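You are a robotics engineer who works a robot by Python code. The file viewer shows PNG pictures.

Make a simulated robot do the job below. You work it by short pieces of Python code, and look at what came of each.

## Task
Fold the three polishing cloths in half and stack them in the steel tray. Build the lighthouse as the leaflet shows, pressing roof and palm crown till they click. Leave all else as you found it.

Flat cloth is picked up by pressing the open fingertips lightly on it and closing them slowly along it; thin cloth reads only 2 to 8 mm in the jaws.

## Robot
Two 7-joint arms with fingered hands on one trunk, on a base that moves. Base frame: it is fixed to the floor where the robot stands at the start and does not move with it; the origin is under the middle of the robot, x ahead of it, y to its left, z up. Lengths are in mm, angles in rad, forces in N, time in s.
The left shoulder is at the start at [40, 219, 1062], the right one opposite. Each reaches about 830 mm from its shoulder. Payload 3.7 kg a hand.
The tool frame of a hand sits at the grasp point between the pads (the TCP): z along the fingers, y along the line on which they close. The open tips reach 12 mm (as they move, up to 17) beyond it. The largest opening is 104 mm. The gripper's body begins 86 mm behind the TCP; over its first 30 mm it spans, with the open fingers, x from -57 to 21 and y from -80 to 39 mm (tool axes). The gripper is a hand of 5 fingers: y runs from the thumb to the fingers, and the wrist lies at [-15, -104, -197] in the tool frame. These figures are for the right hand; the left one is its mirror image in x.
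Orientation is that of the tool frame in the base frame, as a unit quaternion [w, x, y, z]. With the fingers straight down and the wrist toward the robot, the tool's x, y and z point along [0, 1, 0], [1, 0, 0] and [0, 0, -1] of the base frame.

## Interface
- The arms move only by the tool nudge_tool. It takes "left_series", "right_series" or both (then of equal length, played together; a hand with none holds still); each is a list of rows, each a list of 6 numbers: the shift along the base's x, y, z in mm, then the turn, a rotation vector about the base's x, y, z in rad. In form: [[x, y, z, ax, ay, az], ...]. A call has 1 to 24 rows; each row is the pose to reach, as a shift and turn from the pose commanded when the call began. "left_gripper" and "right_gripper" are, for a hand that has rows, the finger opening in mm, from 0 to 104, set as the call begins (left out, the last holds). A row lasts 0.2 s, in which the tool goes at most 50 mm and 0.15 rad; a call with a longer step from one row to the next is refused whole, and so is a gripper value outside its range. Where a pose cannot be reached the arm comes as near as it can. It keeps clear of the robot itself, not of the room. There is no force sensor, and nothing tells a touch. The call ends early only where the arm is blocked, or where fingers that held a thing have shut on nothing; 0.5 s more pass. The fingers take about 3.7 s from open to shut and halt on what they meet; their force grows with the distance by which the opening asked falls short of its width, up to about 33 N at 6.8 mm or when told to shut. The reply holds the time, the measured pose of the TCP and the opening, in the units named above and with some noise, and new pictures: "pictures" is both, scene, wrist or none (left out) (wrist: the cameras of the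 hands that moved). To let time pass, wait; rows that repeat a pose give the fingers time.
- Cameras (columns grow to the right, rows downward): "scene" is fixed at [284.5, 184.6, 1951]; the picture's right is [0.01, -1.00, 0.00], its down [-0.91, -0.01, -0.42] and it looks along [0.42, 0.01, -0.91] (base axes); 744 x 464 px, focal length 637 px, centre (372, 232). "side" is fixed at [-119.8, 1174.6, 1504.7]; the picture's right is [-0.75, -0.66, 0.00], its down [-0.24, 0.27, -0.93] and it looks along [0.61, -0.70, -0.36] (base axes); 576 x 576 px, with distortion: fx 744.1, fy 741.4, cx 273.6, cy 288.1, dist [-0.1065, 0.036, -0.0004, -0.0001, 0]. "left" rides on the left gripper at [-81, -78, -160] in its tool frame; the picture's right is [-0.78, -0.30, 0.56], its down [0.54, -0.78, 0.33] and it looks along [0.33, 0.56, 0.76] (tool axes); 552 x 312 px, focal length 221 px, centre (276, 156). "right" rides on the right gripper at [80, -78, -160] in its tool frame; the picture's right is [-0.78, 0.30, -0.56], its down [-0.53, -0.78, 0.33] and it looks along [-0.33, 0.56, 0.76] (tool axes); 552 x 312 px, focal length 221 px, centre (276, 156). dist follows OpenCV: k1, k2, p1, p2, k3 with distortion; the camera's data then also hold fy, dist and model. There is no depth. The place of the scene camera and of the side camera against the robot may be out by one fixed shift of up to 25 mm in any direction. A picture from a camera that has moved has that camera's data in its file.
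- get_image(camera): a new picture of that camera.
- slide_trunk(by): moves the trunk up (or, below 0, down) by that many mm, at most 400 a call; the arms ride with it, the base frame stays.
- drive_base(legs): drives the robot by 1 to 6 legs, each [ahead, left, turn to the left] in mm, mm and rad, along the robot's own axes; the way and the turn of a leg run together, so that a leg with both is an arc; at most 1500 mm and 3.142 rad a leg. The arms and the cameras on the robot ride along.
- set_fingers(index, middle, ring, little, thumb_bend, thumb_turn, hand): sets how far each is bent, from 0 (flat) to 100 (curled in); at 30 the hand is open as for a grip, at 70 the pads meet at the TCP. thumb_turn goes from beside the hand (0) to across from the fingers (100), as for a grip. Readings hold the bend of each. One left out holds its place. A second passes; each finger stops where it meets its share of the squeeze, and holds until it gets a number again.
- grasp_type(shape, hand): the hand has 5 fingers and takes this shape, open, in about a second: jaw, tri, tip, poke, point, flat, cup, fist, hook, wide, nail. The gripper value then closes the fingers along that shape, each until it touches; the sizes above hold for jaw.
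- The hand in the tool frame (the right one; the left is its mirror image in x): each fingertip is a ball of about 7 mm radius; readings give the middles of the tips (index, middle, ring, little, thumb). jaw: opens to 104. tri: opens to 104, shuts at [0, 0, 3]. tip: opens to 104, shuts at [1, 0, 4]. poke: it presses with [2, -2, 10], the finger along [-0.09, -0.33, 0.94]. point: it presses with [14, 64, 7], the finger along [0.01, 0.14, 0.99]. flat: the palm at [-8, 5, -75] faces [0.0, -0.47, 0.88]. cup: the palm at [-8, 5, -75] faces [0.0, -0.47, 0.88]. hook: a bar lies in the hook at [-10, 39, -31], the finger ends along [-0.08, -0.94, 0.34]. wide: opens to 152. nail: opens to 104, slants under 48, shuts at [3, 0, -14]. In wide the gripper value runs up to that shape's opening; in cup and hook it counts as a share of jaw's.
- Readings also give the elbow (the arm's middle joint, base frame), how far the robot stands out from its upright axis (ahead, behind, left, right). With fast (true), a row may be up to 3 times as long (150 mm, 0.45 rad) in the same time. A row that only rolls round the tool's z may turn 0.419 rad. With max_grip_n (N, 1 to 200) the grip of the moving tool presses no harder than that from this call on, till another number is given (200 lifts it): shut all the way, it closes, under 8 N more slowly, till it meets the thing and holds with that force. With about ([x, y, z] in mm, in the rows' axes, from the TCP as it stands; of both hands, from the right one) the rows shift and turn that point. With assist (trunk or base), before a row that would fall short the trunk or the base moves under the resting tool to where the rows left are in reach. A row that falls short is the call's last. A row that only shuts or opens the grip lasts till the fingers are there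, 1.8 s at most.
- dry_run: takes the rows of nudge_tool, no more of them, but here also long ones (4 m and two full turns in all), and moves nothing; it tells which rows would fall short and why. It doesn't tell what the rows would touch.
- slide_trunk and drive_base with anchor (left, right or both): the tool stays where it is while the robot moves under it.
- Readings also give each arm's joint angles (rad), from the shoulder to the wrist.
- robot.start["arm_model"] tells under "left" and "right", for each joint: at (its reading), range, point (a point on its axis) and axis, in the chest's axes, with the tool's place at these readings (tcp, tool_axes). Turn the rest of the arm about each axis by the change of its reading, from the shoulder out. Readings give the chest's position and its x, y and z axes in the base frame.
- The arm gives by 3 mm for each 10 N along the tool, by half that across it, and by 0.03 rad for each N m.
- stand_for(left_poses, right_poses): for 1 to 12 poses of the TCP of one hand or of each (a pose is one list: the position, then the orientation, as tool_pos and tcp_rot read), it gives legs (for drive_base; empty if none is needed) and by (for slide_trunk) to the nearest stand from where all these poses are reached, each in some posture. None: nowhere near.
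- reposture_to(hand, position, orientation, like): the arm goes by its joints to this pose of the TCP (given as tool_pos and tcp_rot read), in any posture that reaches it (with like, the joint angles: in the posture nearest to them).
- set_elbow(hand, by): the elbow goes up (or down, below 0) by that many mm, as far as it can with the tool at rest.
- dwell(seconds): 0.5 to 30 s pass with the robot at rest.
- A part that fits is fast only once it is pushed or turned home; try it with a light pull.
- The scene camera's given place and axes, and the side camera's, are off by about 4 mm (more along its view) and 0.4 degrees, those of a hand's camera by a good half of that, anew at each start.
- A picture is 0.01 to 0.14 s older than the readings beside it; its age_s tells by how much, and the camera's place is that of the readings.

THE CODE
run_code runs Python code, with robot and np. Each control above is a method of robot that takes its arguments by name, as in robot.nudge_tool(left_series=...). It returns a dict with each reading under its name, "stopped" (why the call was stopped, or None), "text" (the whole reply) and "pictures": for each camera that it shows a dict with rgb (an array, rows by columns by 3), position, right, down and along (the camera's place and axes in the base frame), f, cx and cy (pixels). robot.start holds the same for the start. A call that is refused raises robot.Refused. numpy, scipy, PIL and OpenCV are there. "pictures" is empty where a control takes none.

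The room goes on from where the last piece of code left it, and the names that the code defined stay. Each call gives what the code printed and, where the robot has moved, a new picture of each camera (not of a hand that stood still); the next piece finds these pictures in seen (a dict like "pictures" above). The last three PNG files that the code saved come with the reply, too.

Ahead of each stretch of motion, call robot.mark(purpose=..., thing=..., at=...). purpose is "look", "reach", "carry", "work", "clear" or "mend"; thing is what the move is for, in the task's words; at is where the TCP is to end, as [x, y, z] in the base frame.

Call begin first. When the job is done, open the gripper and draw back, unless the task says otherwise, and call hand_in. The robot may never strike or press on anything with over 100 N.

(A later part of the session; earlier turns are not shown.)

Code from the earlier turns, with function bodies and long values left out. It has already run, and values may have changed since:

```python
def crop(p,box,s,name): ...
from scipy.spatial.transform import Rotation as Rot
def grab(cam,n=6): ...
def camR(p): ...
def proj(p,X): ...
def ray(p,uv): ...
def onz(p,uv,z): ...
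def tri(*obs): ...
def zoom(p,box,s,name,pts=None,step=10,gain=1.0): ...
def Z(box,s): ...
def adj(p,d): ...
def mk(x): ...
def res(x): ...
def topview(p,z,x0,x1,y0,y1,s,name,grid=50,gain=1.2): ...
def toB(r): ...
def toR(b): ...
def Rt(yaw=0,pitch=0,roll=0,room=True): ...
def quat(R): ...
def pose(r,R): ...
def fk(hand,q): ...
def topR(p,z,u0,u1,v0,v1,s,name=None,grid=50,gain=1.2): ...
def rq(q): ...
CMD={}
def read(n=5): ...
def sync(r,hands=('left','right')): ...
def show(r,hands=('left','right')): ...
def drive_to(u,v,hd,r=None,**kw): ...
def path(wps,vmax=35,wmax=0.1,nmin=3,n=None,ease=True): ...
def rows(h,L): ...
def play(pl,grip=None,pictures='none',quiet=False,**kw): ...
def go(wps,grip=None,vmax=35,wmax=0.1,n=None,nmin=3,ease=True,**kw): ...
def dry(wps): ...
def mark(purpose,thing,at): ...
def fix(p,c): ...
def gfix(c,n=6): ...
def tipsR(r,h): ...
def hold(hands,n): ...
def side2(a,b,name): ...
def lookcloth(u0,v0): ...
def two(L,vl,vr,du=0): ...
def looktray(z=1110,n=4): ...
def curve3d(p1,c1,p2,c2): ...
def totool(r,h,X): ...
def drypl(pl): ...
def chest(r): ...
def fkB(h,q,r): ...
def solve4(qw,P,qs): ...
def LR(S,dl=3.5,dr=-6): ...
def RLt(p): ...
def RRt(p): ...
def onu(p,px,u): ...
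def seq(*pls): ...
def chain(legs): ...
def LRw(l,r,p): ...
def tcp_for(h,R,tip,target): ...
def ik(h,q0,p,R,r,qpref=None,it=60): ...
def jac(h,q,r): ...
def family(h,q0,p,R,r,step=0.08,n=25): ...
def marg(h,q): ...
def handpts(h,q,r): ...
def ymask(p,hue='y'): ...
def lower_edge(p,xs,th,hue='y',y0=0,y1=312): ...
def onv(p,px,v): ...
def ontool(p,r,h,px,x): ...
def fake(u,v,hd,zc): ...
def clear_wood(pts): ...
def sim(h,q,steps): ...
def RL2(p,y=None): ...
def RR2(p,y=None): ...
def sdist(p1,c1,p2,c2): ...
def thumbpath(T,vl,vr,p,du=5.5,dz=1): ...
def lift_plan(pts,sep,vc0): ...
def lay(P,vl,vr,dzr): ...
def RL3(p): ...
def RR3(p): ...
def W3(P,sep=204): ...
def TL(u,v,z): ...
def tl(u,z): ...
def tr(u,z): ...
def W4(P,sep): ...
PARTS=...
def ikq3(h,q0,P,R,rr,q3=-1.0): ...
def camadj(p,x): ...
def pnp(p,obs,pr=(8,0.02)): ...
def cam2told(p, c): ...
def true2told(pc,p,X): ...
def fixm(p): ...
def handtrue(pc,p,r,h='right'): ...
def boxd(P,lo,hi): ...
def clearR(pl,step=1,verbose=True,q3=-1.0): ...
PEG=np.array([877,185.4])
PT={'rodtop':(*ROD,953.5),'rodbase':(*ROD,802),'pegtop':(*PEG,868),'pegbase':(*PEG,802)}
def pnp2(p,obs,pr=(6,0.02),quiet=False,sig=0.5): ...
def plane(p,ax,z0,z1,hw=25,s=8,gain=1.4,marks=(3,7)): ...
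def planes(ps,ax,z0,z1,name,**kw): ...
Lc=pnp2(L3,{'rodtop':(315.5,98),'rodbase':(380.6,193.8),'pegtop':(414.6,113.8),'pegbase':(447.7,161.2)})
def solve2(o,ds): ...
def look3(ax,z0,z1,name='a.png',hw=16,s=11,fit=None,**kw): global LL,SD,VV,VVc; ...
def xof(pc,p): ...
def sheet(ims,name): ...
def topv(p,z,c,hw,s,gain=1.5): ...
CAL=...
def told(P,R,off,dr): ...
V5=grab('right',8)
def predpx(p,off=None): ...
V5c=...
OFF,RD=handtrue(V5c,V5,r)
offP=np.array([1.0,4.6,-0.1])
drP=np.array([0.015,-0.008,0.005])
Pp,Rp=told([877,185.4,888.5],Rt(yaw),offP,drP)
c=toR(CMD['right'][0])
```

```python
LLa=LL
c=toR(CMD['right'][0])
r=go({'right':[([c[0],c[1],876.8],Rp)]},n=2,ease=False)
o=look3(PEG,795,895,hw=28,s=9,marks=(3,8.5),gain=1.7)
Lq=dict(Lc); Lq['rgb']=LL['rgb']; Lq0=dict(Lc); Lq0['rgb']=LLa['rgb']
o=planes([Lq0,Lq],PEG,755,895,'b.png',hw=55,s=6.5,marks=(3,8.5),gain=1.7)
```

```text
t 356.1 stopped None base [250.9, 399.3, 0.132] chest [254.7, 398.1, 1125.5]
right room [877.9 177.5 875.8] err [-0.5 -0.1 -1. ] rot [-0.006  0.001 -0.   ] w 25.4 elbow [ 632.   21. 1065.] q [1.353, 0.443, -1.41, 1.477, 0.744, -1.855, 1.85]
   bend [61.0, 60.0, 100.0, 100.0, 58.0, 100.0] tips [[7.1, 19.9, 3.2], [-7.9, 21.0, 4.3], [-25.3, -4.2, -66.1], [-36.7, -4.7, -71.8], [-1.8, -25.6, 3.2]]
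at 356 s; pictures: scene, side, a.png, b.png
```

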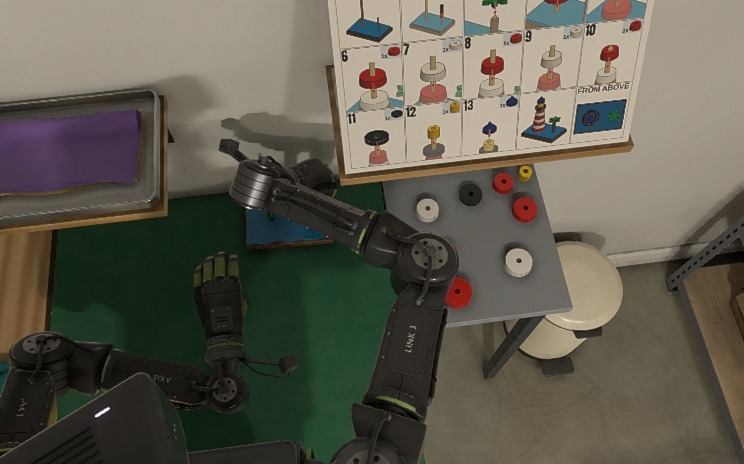

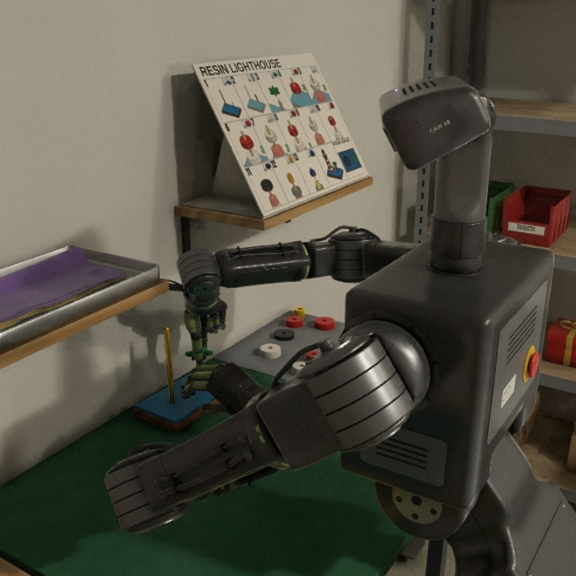

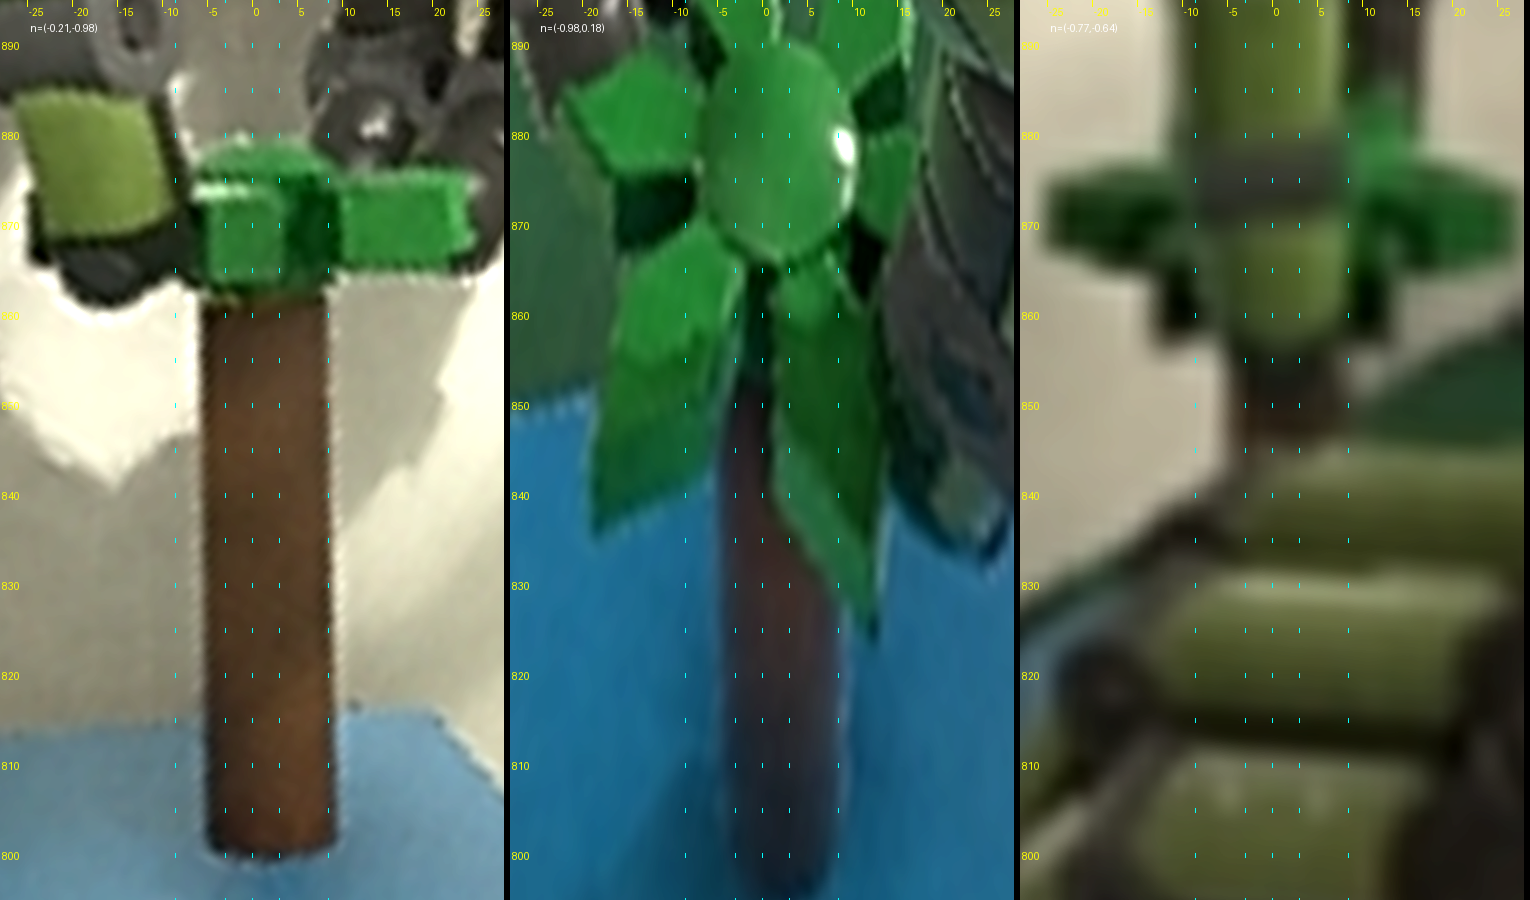

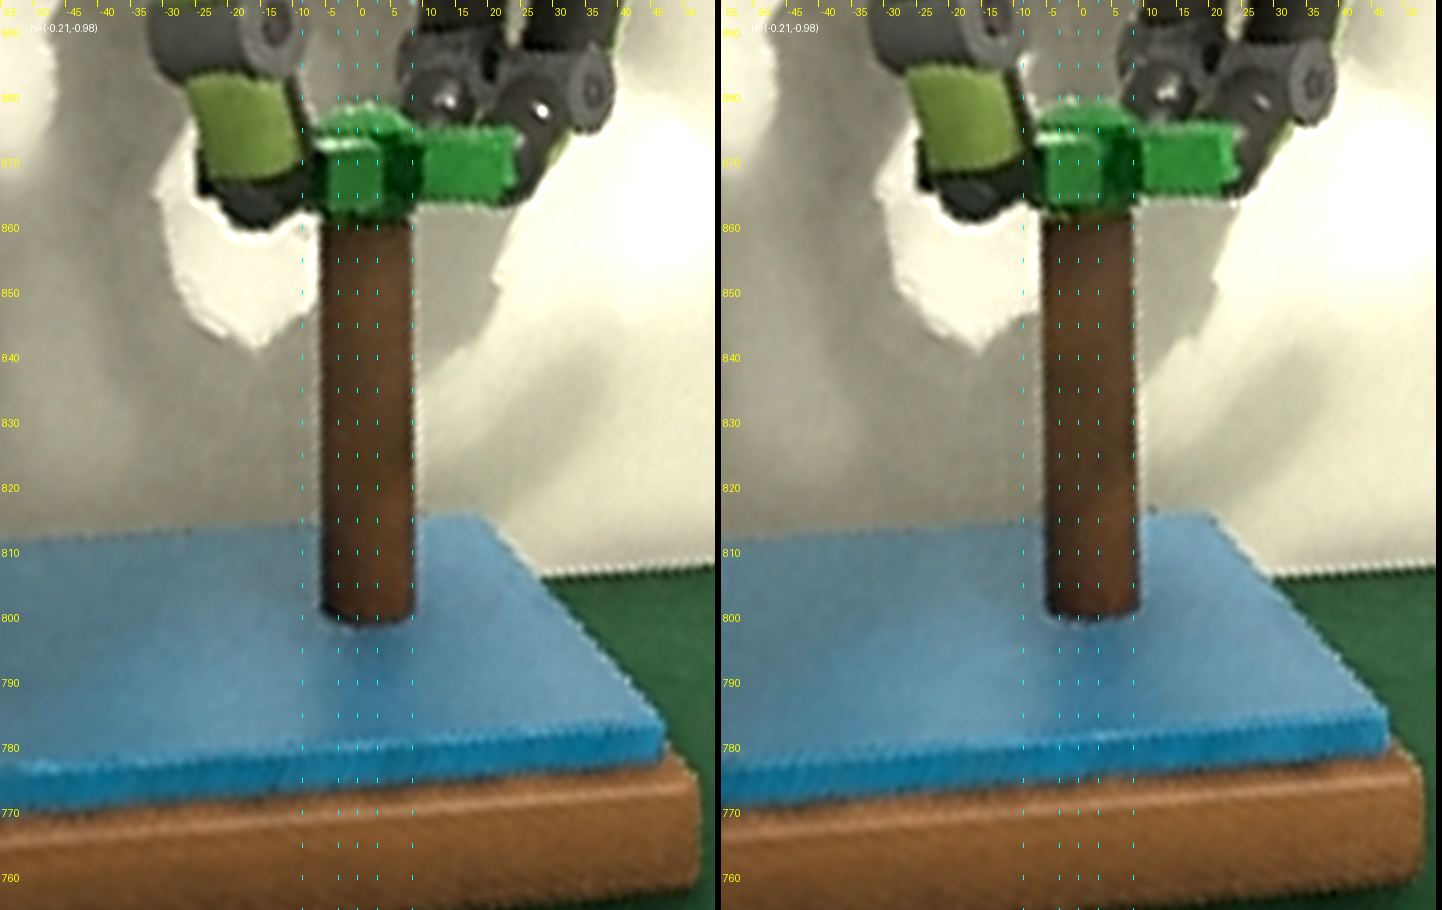

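```python
SH=([761,-400,1118],[970,127,1200])
for yaw in (-0.25,-0.15,-0.05,0.05):
    Pr,Rr=told([878.6,267.3,975],Rt(yaw),offP,drP)
    pl={'right':[(toB(Pr+[-60,-40,0]),Rr),(toB(Pr+[-25,-10,0]),Rr),(toB(Pr),Rr),(toB(Pr-[0,0,80]),Rr)]}
    print('yaw',yaw)
    for q3 in (-0.9,-1.1,-1.4): clearR(pl,1,False,q3)
    drypl(pl)
```

```text
yaw -0.25
min forearm,hand,cam,cam-tray [ 72.  95. 195.  26.] q [ 1.03  0.3  -0.9   1.61  0.39 -1.76  1.04]
min forearm,hand,cam,cam-tray [ 62.  95. 195.  26.] q [ 1.16  0.38 -1.1   1.61  0.55 -1.68  1.19]
min forearm,hand,cam,cam-tray [ 58.  95. 195.  26.] q [ 1.37  0.44 -1.4   1.61  0.76 -1.55  1.36]
every row is in reach
yaw -0.15
min forearm,hand,cam,cam-tray [ 67.  91. 189.  32.] q [ 1.03  0.33 -0.9   1.62  0.44 -1.7   0.97]
min forearm,hand,cam,cam-tray [ 59.  91. 189.  32.] q [ 1.16  0.41 -1.1   1.62  0.59 -1.62  1.11]
min forearm,hand,cam,cam-tray [ 55.  91. 189.  32.] q [ 1.37  0.47 -1.4   1.62  0.78 -1.48  1.28]
every row is in reach
yaw -0.05
min forearm,hand,cam,cam-tray [ 61.  86. 183.  39.] q [ 1.03  0.36 -0.9   1.64  0.49 -1.64  0.89]
min forearm,hand,cam,cam-tray [ 55.  86. 183.  39.] q [ 1.16  0.44 -1.1   1.64  0.63 -1.56  1.02]
min forearm,hand,cam,cam-tray [ 52.  86. 183.  39.] q [ 1.37  0.5  -1.4   1.64  0.81 -1.41  1.18]
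every row is in reach
yaw 0.05
min forearm,hand,cam,cam-tray [ 56.  80. 176.  46.] q [ 1.03  0.39 -0.9   1.64  0.55 -1.58  0.8 ]
min forearm,hand,cam,cam-tray [ 51.  80. 176.  46.] q [ 1.16  0.46 -1.1   1.64  0.68 -1.49  0.93]
min forearm,hand,cam,cam-tray [ 48.  80. 176.  46.] q [ 1.37  0.53 -1.4   1.64  0.84 -1.35  1.08]
every row is in reach
at 356 s; pictures: scene, side
```

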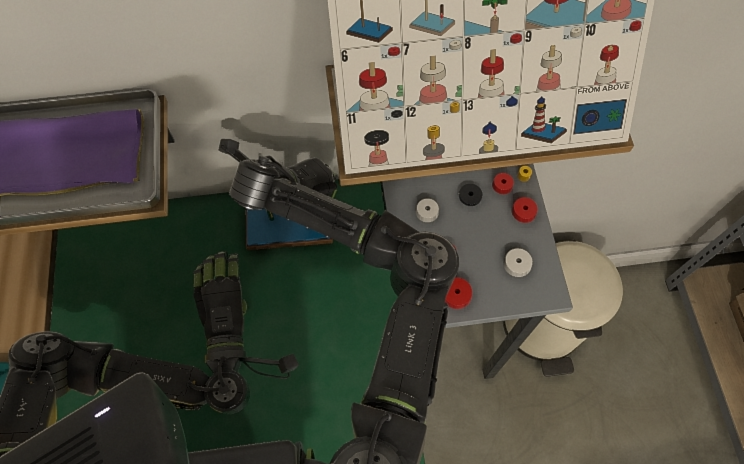

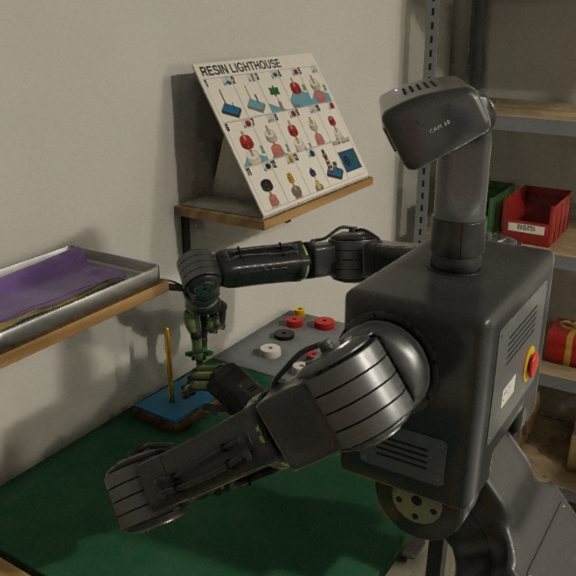

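```python
c=toR(CMD['right'][0])
mark('clear','palm crown',c+[0,0,18])
r=go({'right':[([c[0],c[1],873.2],Rp)]},n=2,ease=False,quiet=True)
r=play(hold(['right'],1),grip=46,quiet=True)
off=np.array([5.0,6.3,-1.0]); dr=np.array([0.026,-0.008,-0.005])
yaw=-0.45
Pg,Rg=told([685.3,-73,791],Rt(yaw),off,dr)
c=toR(CMD['right'][0])
pl=path({'right':[(c+[-1,-1,23],Rp),([835,135,897],Rp),([750,30,872],Rot.from_rotvec((Rg*Rp.inv()).as_rotvec()*0.6)*Rp),(Pg+[6,14,48],Rg),(Pg+[0,0,18],Rg)]},vmax=42)
clearR(pl,1,False,-1.4)
mark('reach','red ring 1',Pg)
r=play(pl,grip=78)
V8=grab('right',8)
XR=xof(V5c,V5); pp=predpx(V8); print(pp)
zoom(V8,(0,0,552,312),2.5,'a.png',step=20,pts=[pp[k] for k in pp if k not in('trunk','crown')])
LL=grab('left',8); Lq=dict(Lc); Lq['rgb']=LL['rgb']
o=planes([Lq],PEG,795,895,'b.png',hw=35,s=8,marks=(3,8.5),gain=1.5)
```

```text
min forearm,hand,cam,cam-tray [ 52.  64.  92. 106.] q [ 0.93  1.62 -1.4   2.17  0.61 -0.96  1.39]
t 362.0 stopped None base [250.9, 399.3, 0.132] chest [252.7, 396.4, 1126.5]
right room [679.8 -80.  810.2] err [-0.5 -0.7  0.2] rot [-0.002  0.002 -0.004] w 77.5 elbow [ 348. -178. 1125.] q [1.094, 1.616, -1.555, 2.169, 0.609, -0.976, 1.386]
   bend [40.0, 40.0, 95.0, 96.0, 41.0, 99.0] tips [[9.5, 46.8, 4.0], [-8.1, 46.5, 4.1], [-25.2, -7.9, -55.8], [-36.7, -8.1, -62.5], [-0.1, -46.7, 3.4]]
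{'trunk': [359.3, 213.3], 'crown': [311.8, 136.9], 'R1': [264.8, 197.7], 'W2': [346.6, 166.4], 'R3': [349.9, 103.5], 'W4': [236.2, 39.5], 'R5': [330.0, 64.3], 'W6': [199.2, 106.2], 'R7': [258.9, 117.7], 'gallery': [294.3, 57.8], 'lantern': [350.4, 65.4], 'roof': [192.2, 172.2]}
at 362 s; pictures: scene, right, side, a.png, b.png
```

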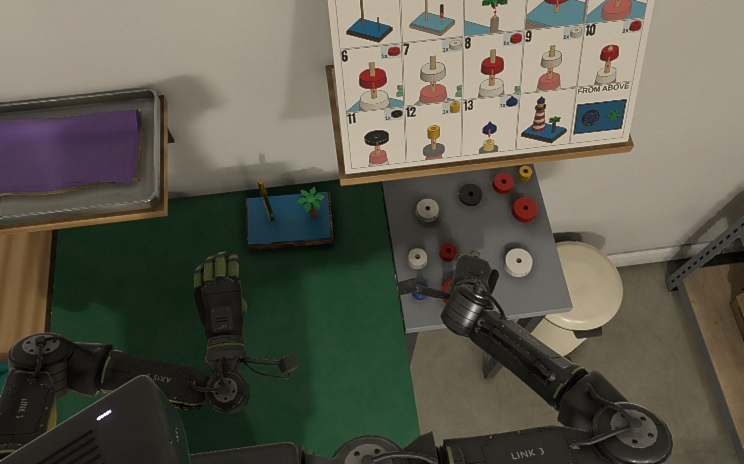

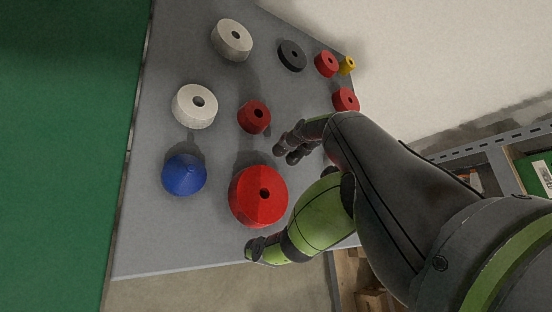

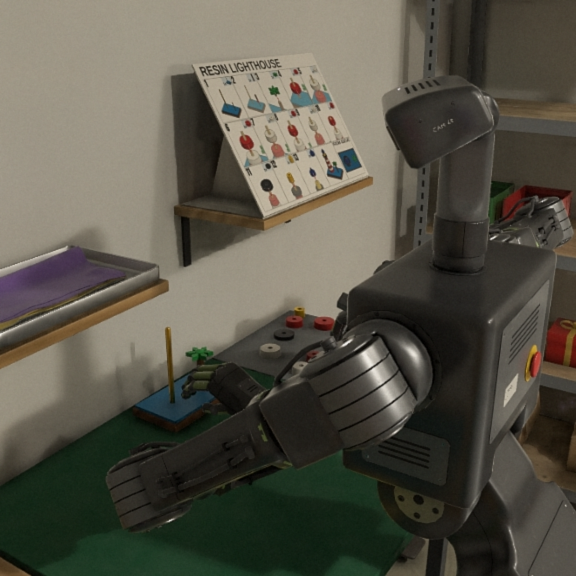

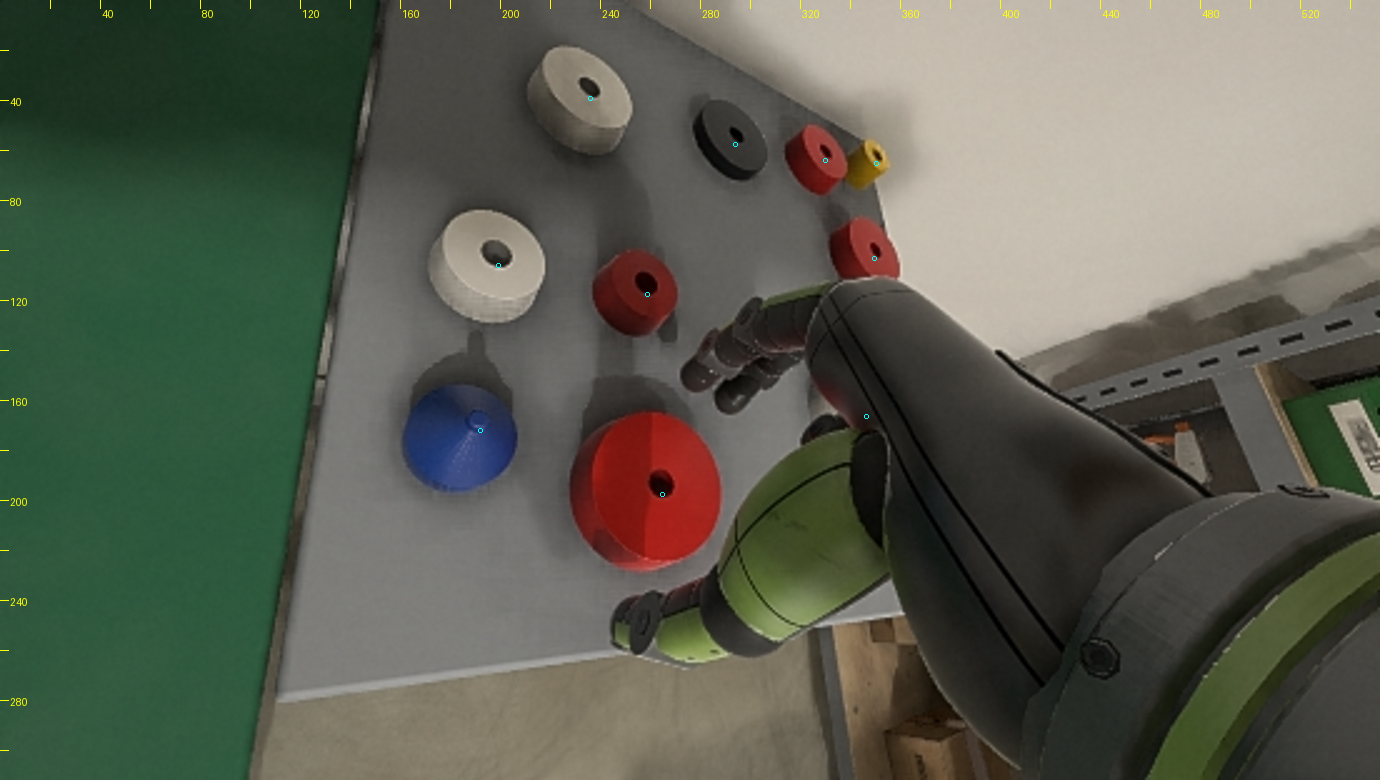

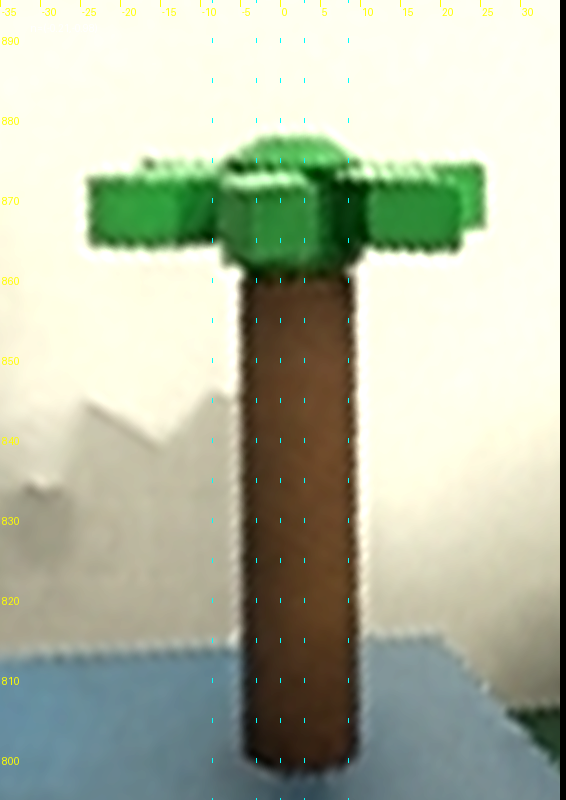

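```python
def grasp(name,V,obs,r,yaw,pitch=0,zt=791.2,dy=0.0,force=15):
    global OFF,RD,XR,Vc
    Vc=pnp2(V,obs); OFF,RD=handtrue(Vc,V,r); XR=xof(Vc,V)
    CAL.append((toR(r['right_tool_pos']),yaw,OFF.copy(),toR(RD.as_rotvec())))
    X=toR(onz(Vc,obs[name],PARTS[name][2])); print(name,'at',X.round(1))
    R=Rt(yaw,pitch); P=np.array([X[0],X[1],zt])-toR(R.apply([0.2,dy,0]))
    e=toR(np.array(r['right_tool_pos'])-CMD['right'][0]); e[2]=0
    Pg,Rg=told(P,R,OFF,toR(RD.as_rotvec())); Pg=Pg-0.5*e
    c=toR(CMD['right'][0]); print('shift',(Pg-c).round(1))
    r=go({'right':[([Pg[0],Pg[1],c[2]*0.55+Pg[2]*0.45],Rg),(Pg,Rg)]},n=4,quiet=True)
    r=play(hold(['right'],2),grip=0,max_grip_n=force)
    V=grab('right',6)
    tp=np.array(r['right_tool_pos'])+rq(r['right_tcp_rot']).apply(r['right_fingertips'])
    zoom(V,(200,130,340,270),6,'c.png',pts=proj(fixm(V),tp[[0,1,4]]),gain=1.3)
    return r,V,Pg,Rg
r,V9,Pg,Rg=grasp('R1',V8,{'W4':(235.8,34.9),'gallery':(294.6,54),'R5':(330.3,60.8),'lantern':(351,62.4),'R3':(350.3,100),'W6':(198.8,101.6),'R7':(258.6,113),'R1':(264.6,193.2)},r,-0.45)
```

```text
dpos [-0.2  2.8  0.2] drot [ 0.029 -0.006 -0.004] {'W4': [0.2, 0.0], 'gallery': [-0.1, -0.0], 'R5': [0.0, 0.0], 'lantern': [-0.1, -0.3], 'R3': [-0.0, 0.2], 'W6': [-0.1, -0.3], 'R7': [0.1, 0.3], 'R1': [-0.0, 0.0]}
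true TCP [682.5 -73.8 809.3] offset [ 2.7  6.1 -0.9] drot [ 0.029 -0.006 -0.004]
R1 at [685.3 -73.  793.8]
shift [  2.5   0.3 -17.9]
t 365.5 stopped None base [250.9, 399.3, 0.132] chest [252.8, 396.5, 1126.5]
right room [682.5 -79.3 792.5] err [-0.3 -0.3  0.4] rot [-0.    -0.003  0.   ] w 48.3 elbow [ 356. -177. 1119.] q [1.061, 1.585, -1.58, 2.14, 0.543, -0.946, 1.442]
   bend [51.0, 51.0, 100.0, 100.0, 51.0, 100.0] tips [[8.6, 32.4, 4.3], [-9.9, 30.9, 5.0], [-24.9, -7.2, -61.5], [-35.7, -7.7, -67.1], [-0.3, -32.7, 3.1]]
at 366 s; pictures: scene, right, side, c.png
```

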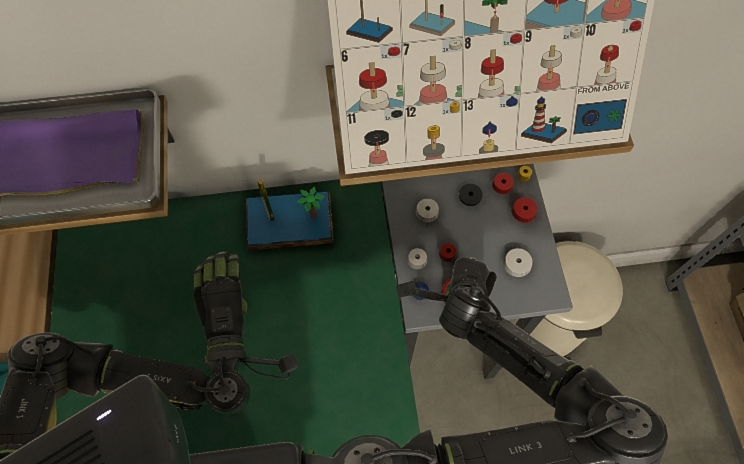

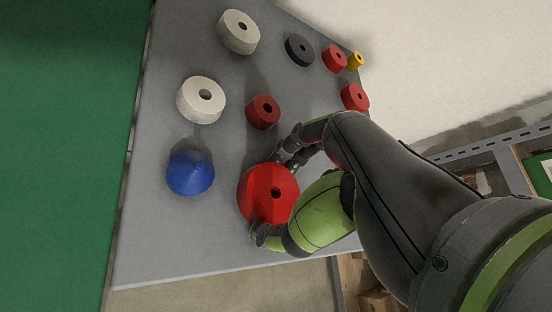

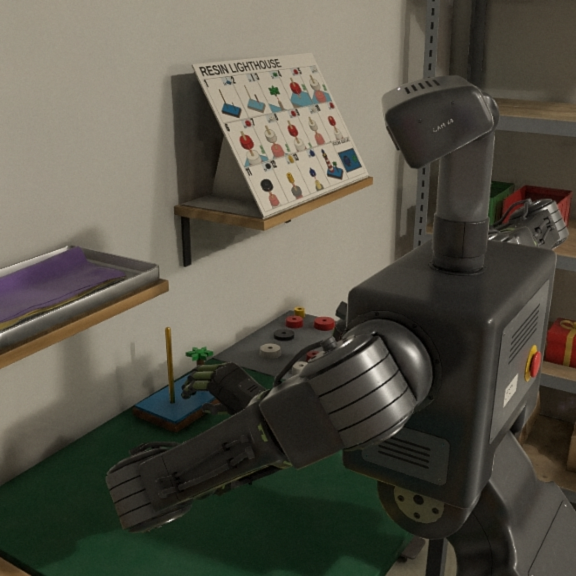

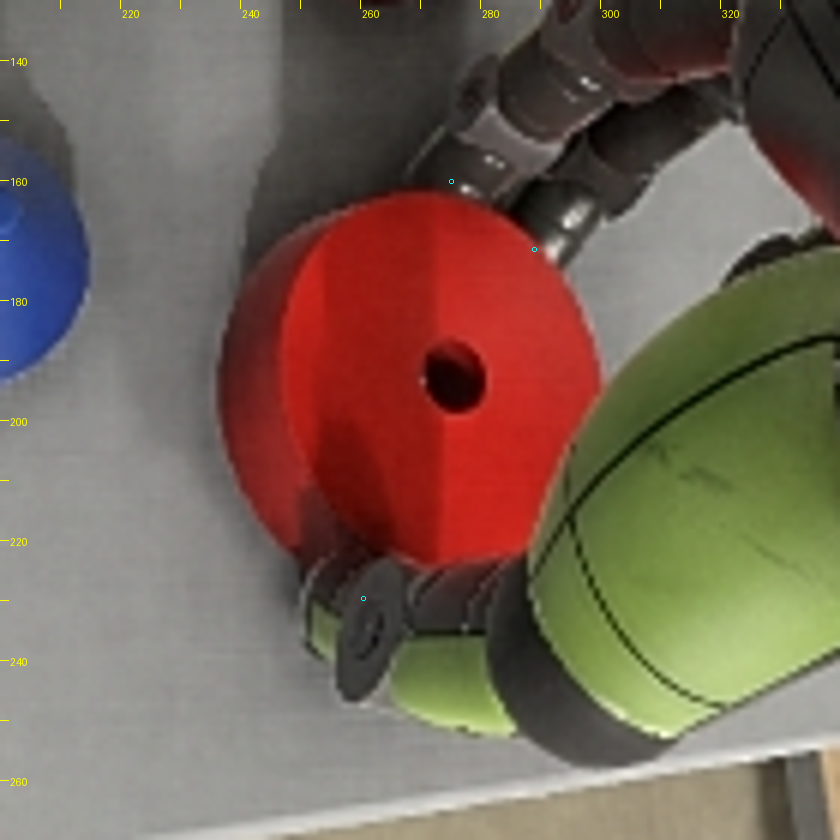

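```python
YR=-0.08
ROD=np.array([877.5,265.5])
Pr,Rr=told([*ROD,975],Rt(YR),offP,drP)
def mix(Ra,Rb,t): return Rot.from_rotvec((Rb*Ra.inv()).as_rotvec()*t)*Ra
c=toR(CMD['right'][0])
pl=path({'right':[(c+[0,1,30],Rg),([715,30,895],mix(Rg,Rr,0.35)),([785,175,965],mix(Rg,Rr,0.8)),(Pr+[-28,-14,5],Rr),(Pr,Rr)]},vmax=42)
clearR(pl,1,False,-1.4);clearR(pl,1,False,-1.0)
mark('carry','red ring 1',Pr-[0,0,82])
r=play(pl)
V10=grab('right',8); LL=grab('left',8); SD=gfix('side',8)
zoom(V10,(0,0,552,312),2.5,'b.png',step=20,gain=1.3)
zoom(LL,(240,20,480,230),5,'a.png',gain=1.3)
```

```text
min forearm,hand,cam,cam-tray [ 54.  52. 103.  38.] q [ 1.55  0.49 -1.4   1.62  0.96 -1.51  1.18]
min forearm,hand,cam,cam-tray [ 59.  52. 103.  38.] q [ 1.27  0.39 -1.    1.62  0.7  -1.72  0.98]
t 369.5 stopped None base [250.9, 399.3, 0.132] chest [254.1, 398.3, 1123.3]
right room [875.9 260.  975.4] err [-0.6 -0.9  0.3] rot [-0.001 -0.001 -0.001] w 48.1 elbow [ 631.    5. 1122.] q [1.552, 0.501, -1.379, 1.644, 0.962, -1.531, 1.175]
   bend [51.0, 51.0, 100.0, 100.0, 51.0, 100.0] tips [[8.6, 32.4, 4.3], [-9.9, 30.9, 5.0], [-25.4, -6.1, -64.9], [-37.0, -5.7, -70.7], [-0.3, -32.7, 3.1]]
at 370 s; pictures: scene, right, side, b.png, a.png
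```

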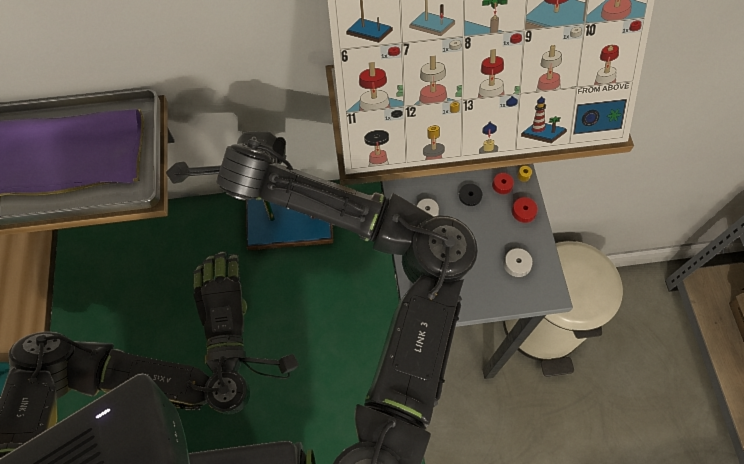

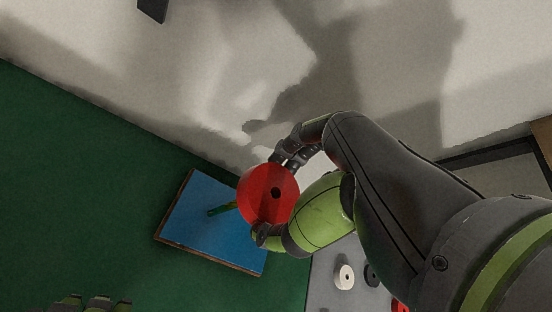

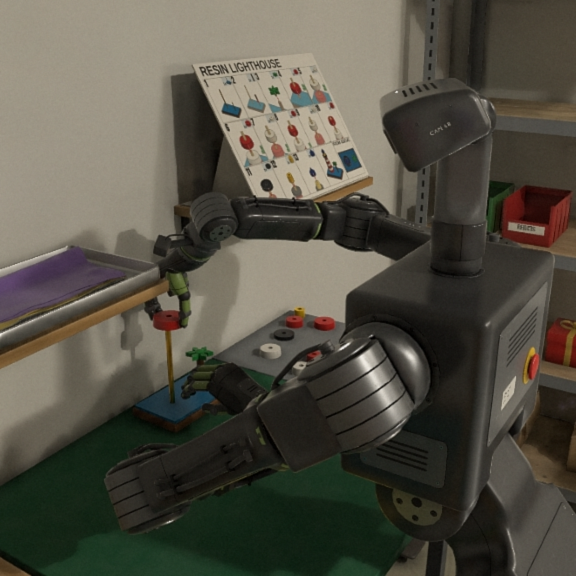

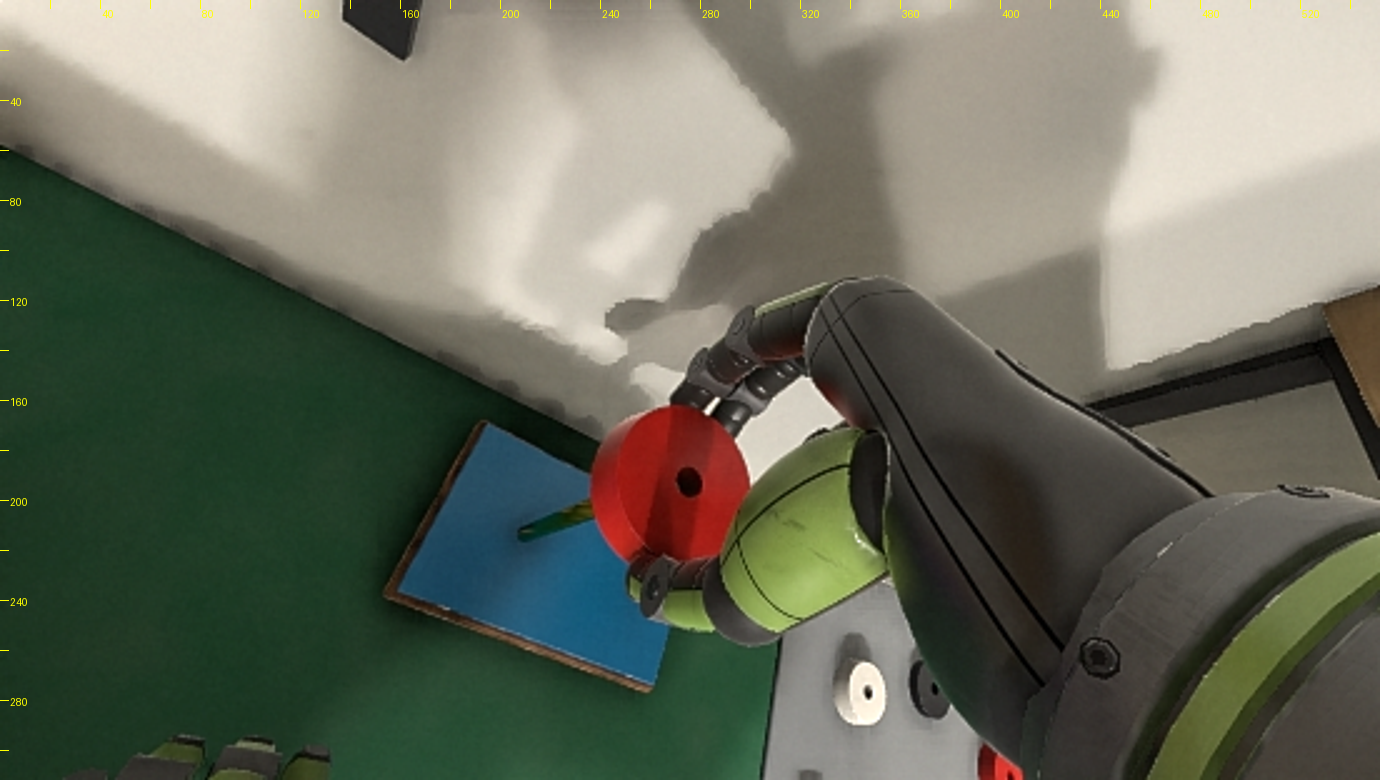

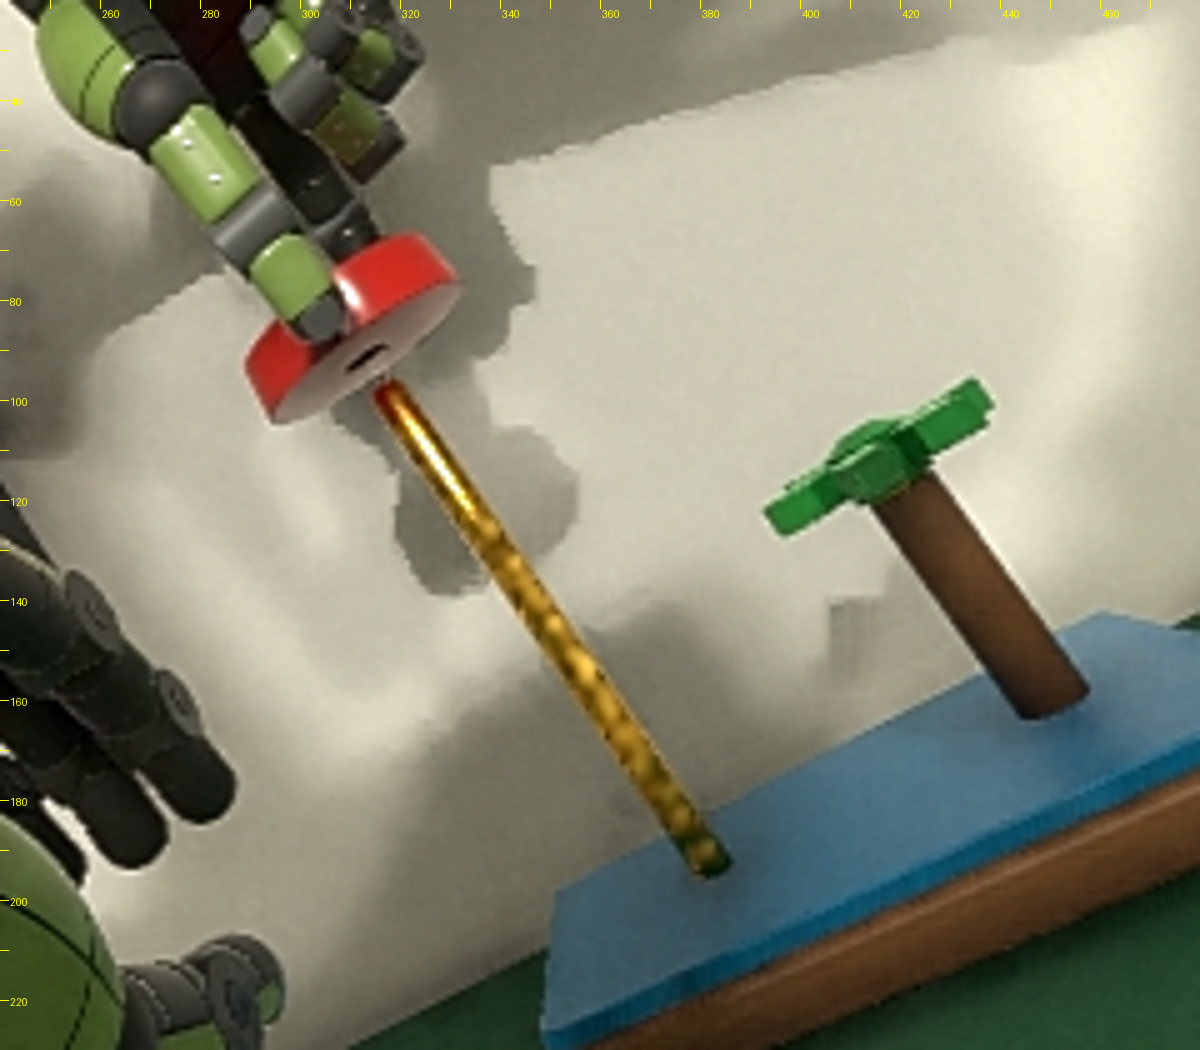

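```python
ROD=np.array(PT['rodtop'][:2])
LLc=pnp2(LL,{'rodtop':(316.9,97.6),'rodbase':(382.2,193.2),'pegbase':(450.6,160.4),'br':(460.2,142.4),'bl':(351,197.8)})
XL=xof(LLc,LL)
V10c=pnp2(V10,{'rodbase':(209.8,213.6),'bl':(194.8,168.8),'fl':(159.6,235.2),'fr':(260.4,274.4)})
handtrue(V10c,V10,r)
XRR=xof(V10c,V10)
def lookR(z0=915,z1=995,name='a.png',hw=34,s=7.5,marks=(5,),new=True,gain=1.5):
    global VV,LL,SD,VVc,LLc
    if new: VV=grab('right',8); LL=grab('left',8); SD=gfix('side',8)
    VVc=camadj(VV,XRR); LLc=camadj(LL,XL)
    return planes([LLc,VVc,SD],ROD,z0,z1,name,hw=hw,s=s,marks=marks,gain=gain)
VV=V10
o=lookR(new=False); o=lookR(795,1000,'b.png',hw=34,s=4.5,new=False)
```

```text
dpos [ 2.7 -1.8 -3. ] drot [-0.004 -0.015  0.006] {'rodtop': [0.5, -0.2], 'rodbase': [0.6, 0.6], 'pegbase': [-0.9, 0.2], 'br': [0.3, -0.8], 'bl': [-0.4, 0.2]}
dpos [-2.1  4.3 -0.8] drot [0.008 0.006 0.011] {'rodbase': [-0.4, 0.1], 'bl': [0.4, 0.1], 'fl': [-0.2, 0.0], 'fr': [0.2, -0.2]}
true TCP [876.4 266.2 975.3] offset [ 0.5  6.2 -0.1] drot [0.008 0.006 0.011]
at 370 s; pictures: a.png, b.png
```

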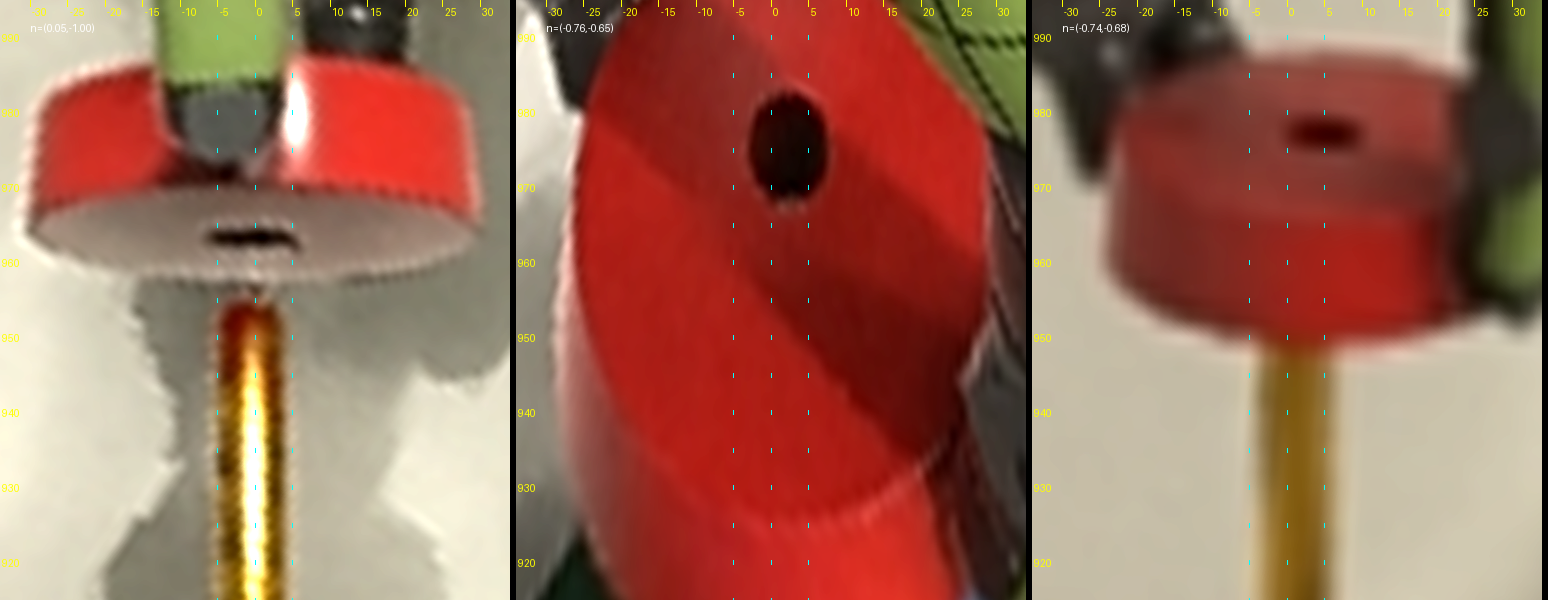

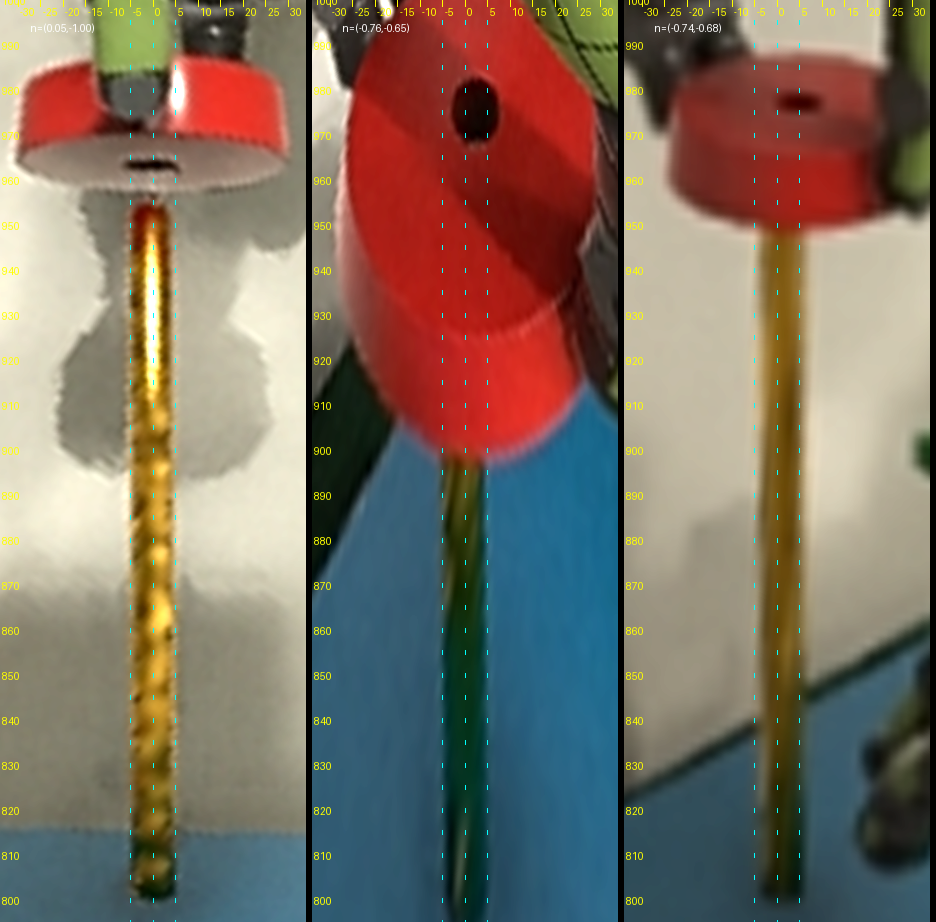

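```python
c=toR(CMD['right'][0])
r=go({'right':[([c[0]+3.9,c[1]+0.55,968.5],Rr)]},n=2,ease=False)
o=lookR(880,990,hw=33,s=7.5)
```

```text
t 370.3 stopped None base [250.9, 399.3, 0.132] chest [254.1, 398.3, 1123.3]
right room [879.8 260.6 968.3] err [-0.6 -0.8 -0.2] rot [-0.004 -0.    -0.001] w 48.1 elbow [ 632.    7. 1118.] q [1.539, 0.494, -1.384, 1.628, 0.949, -1.517, 1.171]
   bend [51.0, 51.0, 100.0, 100.0, 51.0, 100.0] tips [[8.6, 32.4, 4.3], [-9.9, 30.9, 5.0], [-25.4, -6.1, -64.9], [-37.0, -5.7, -70.7], [-0.3, -32.7, 3.1]]
at 370 s; pictures: scene, right, side, a.png
```

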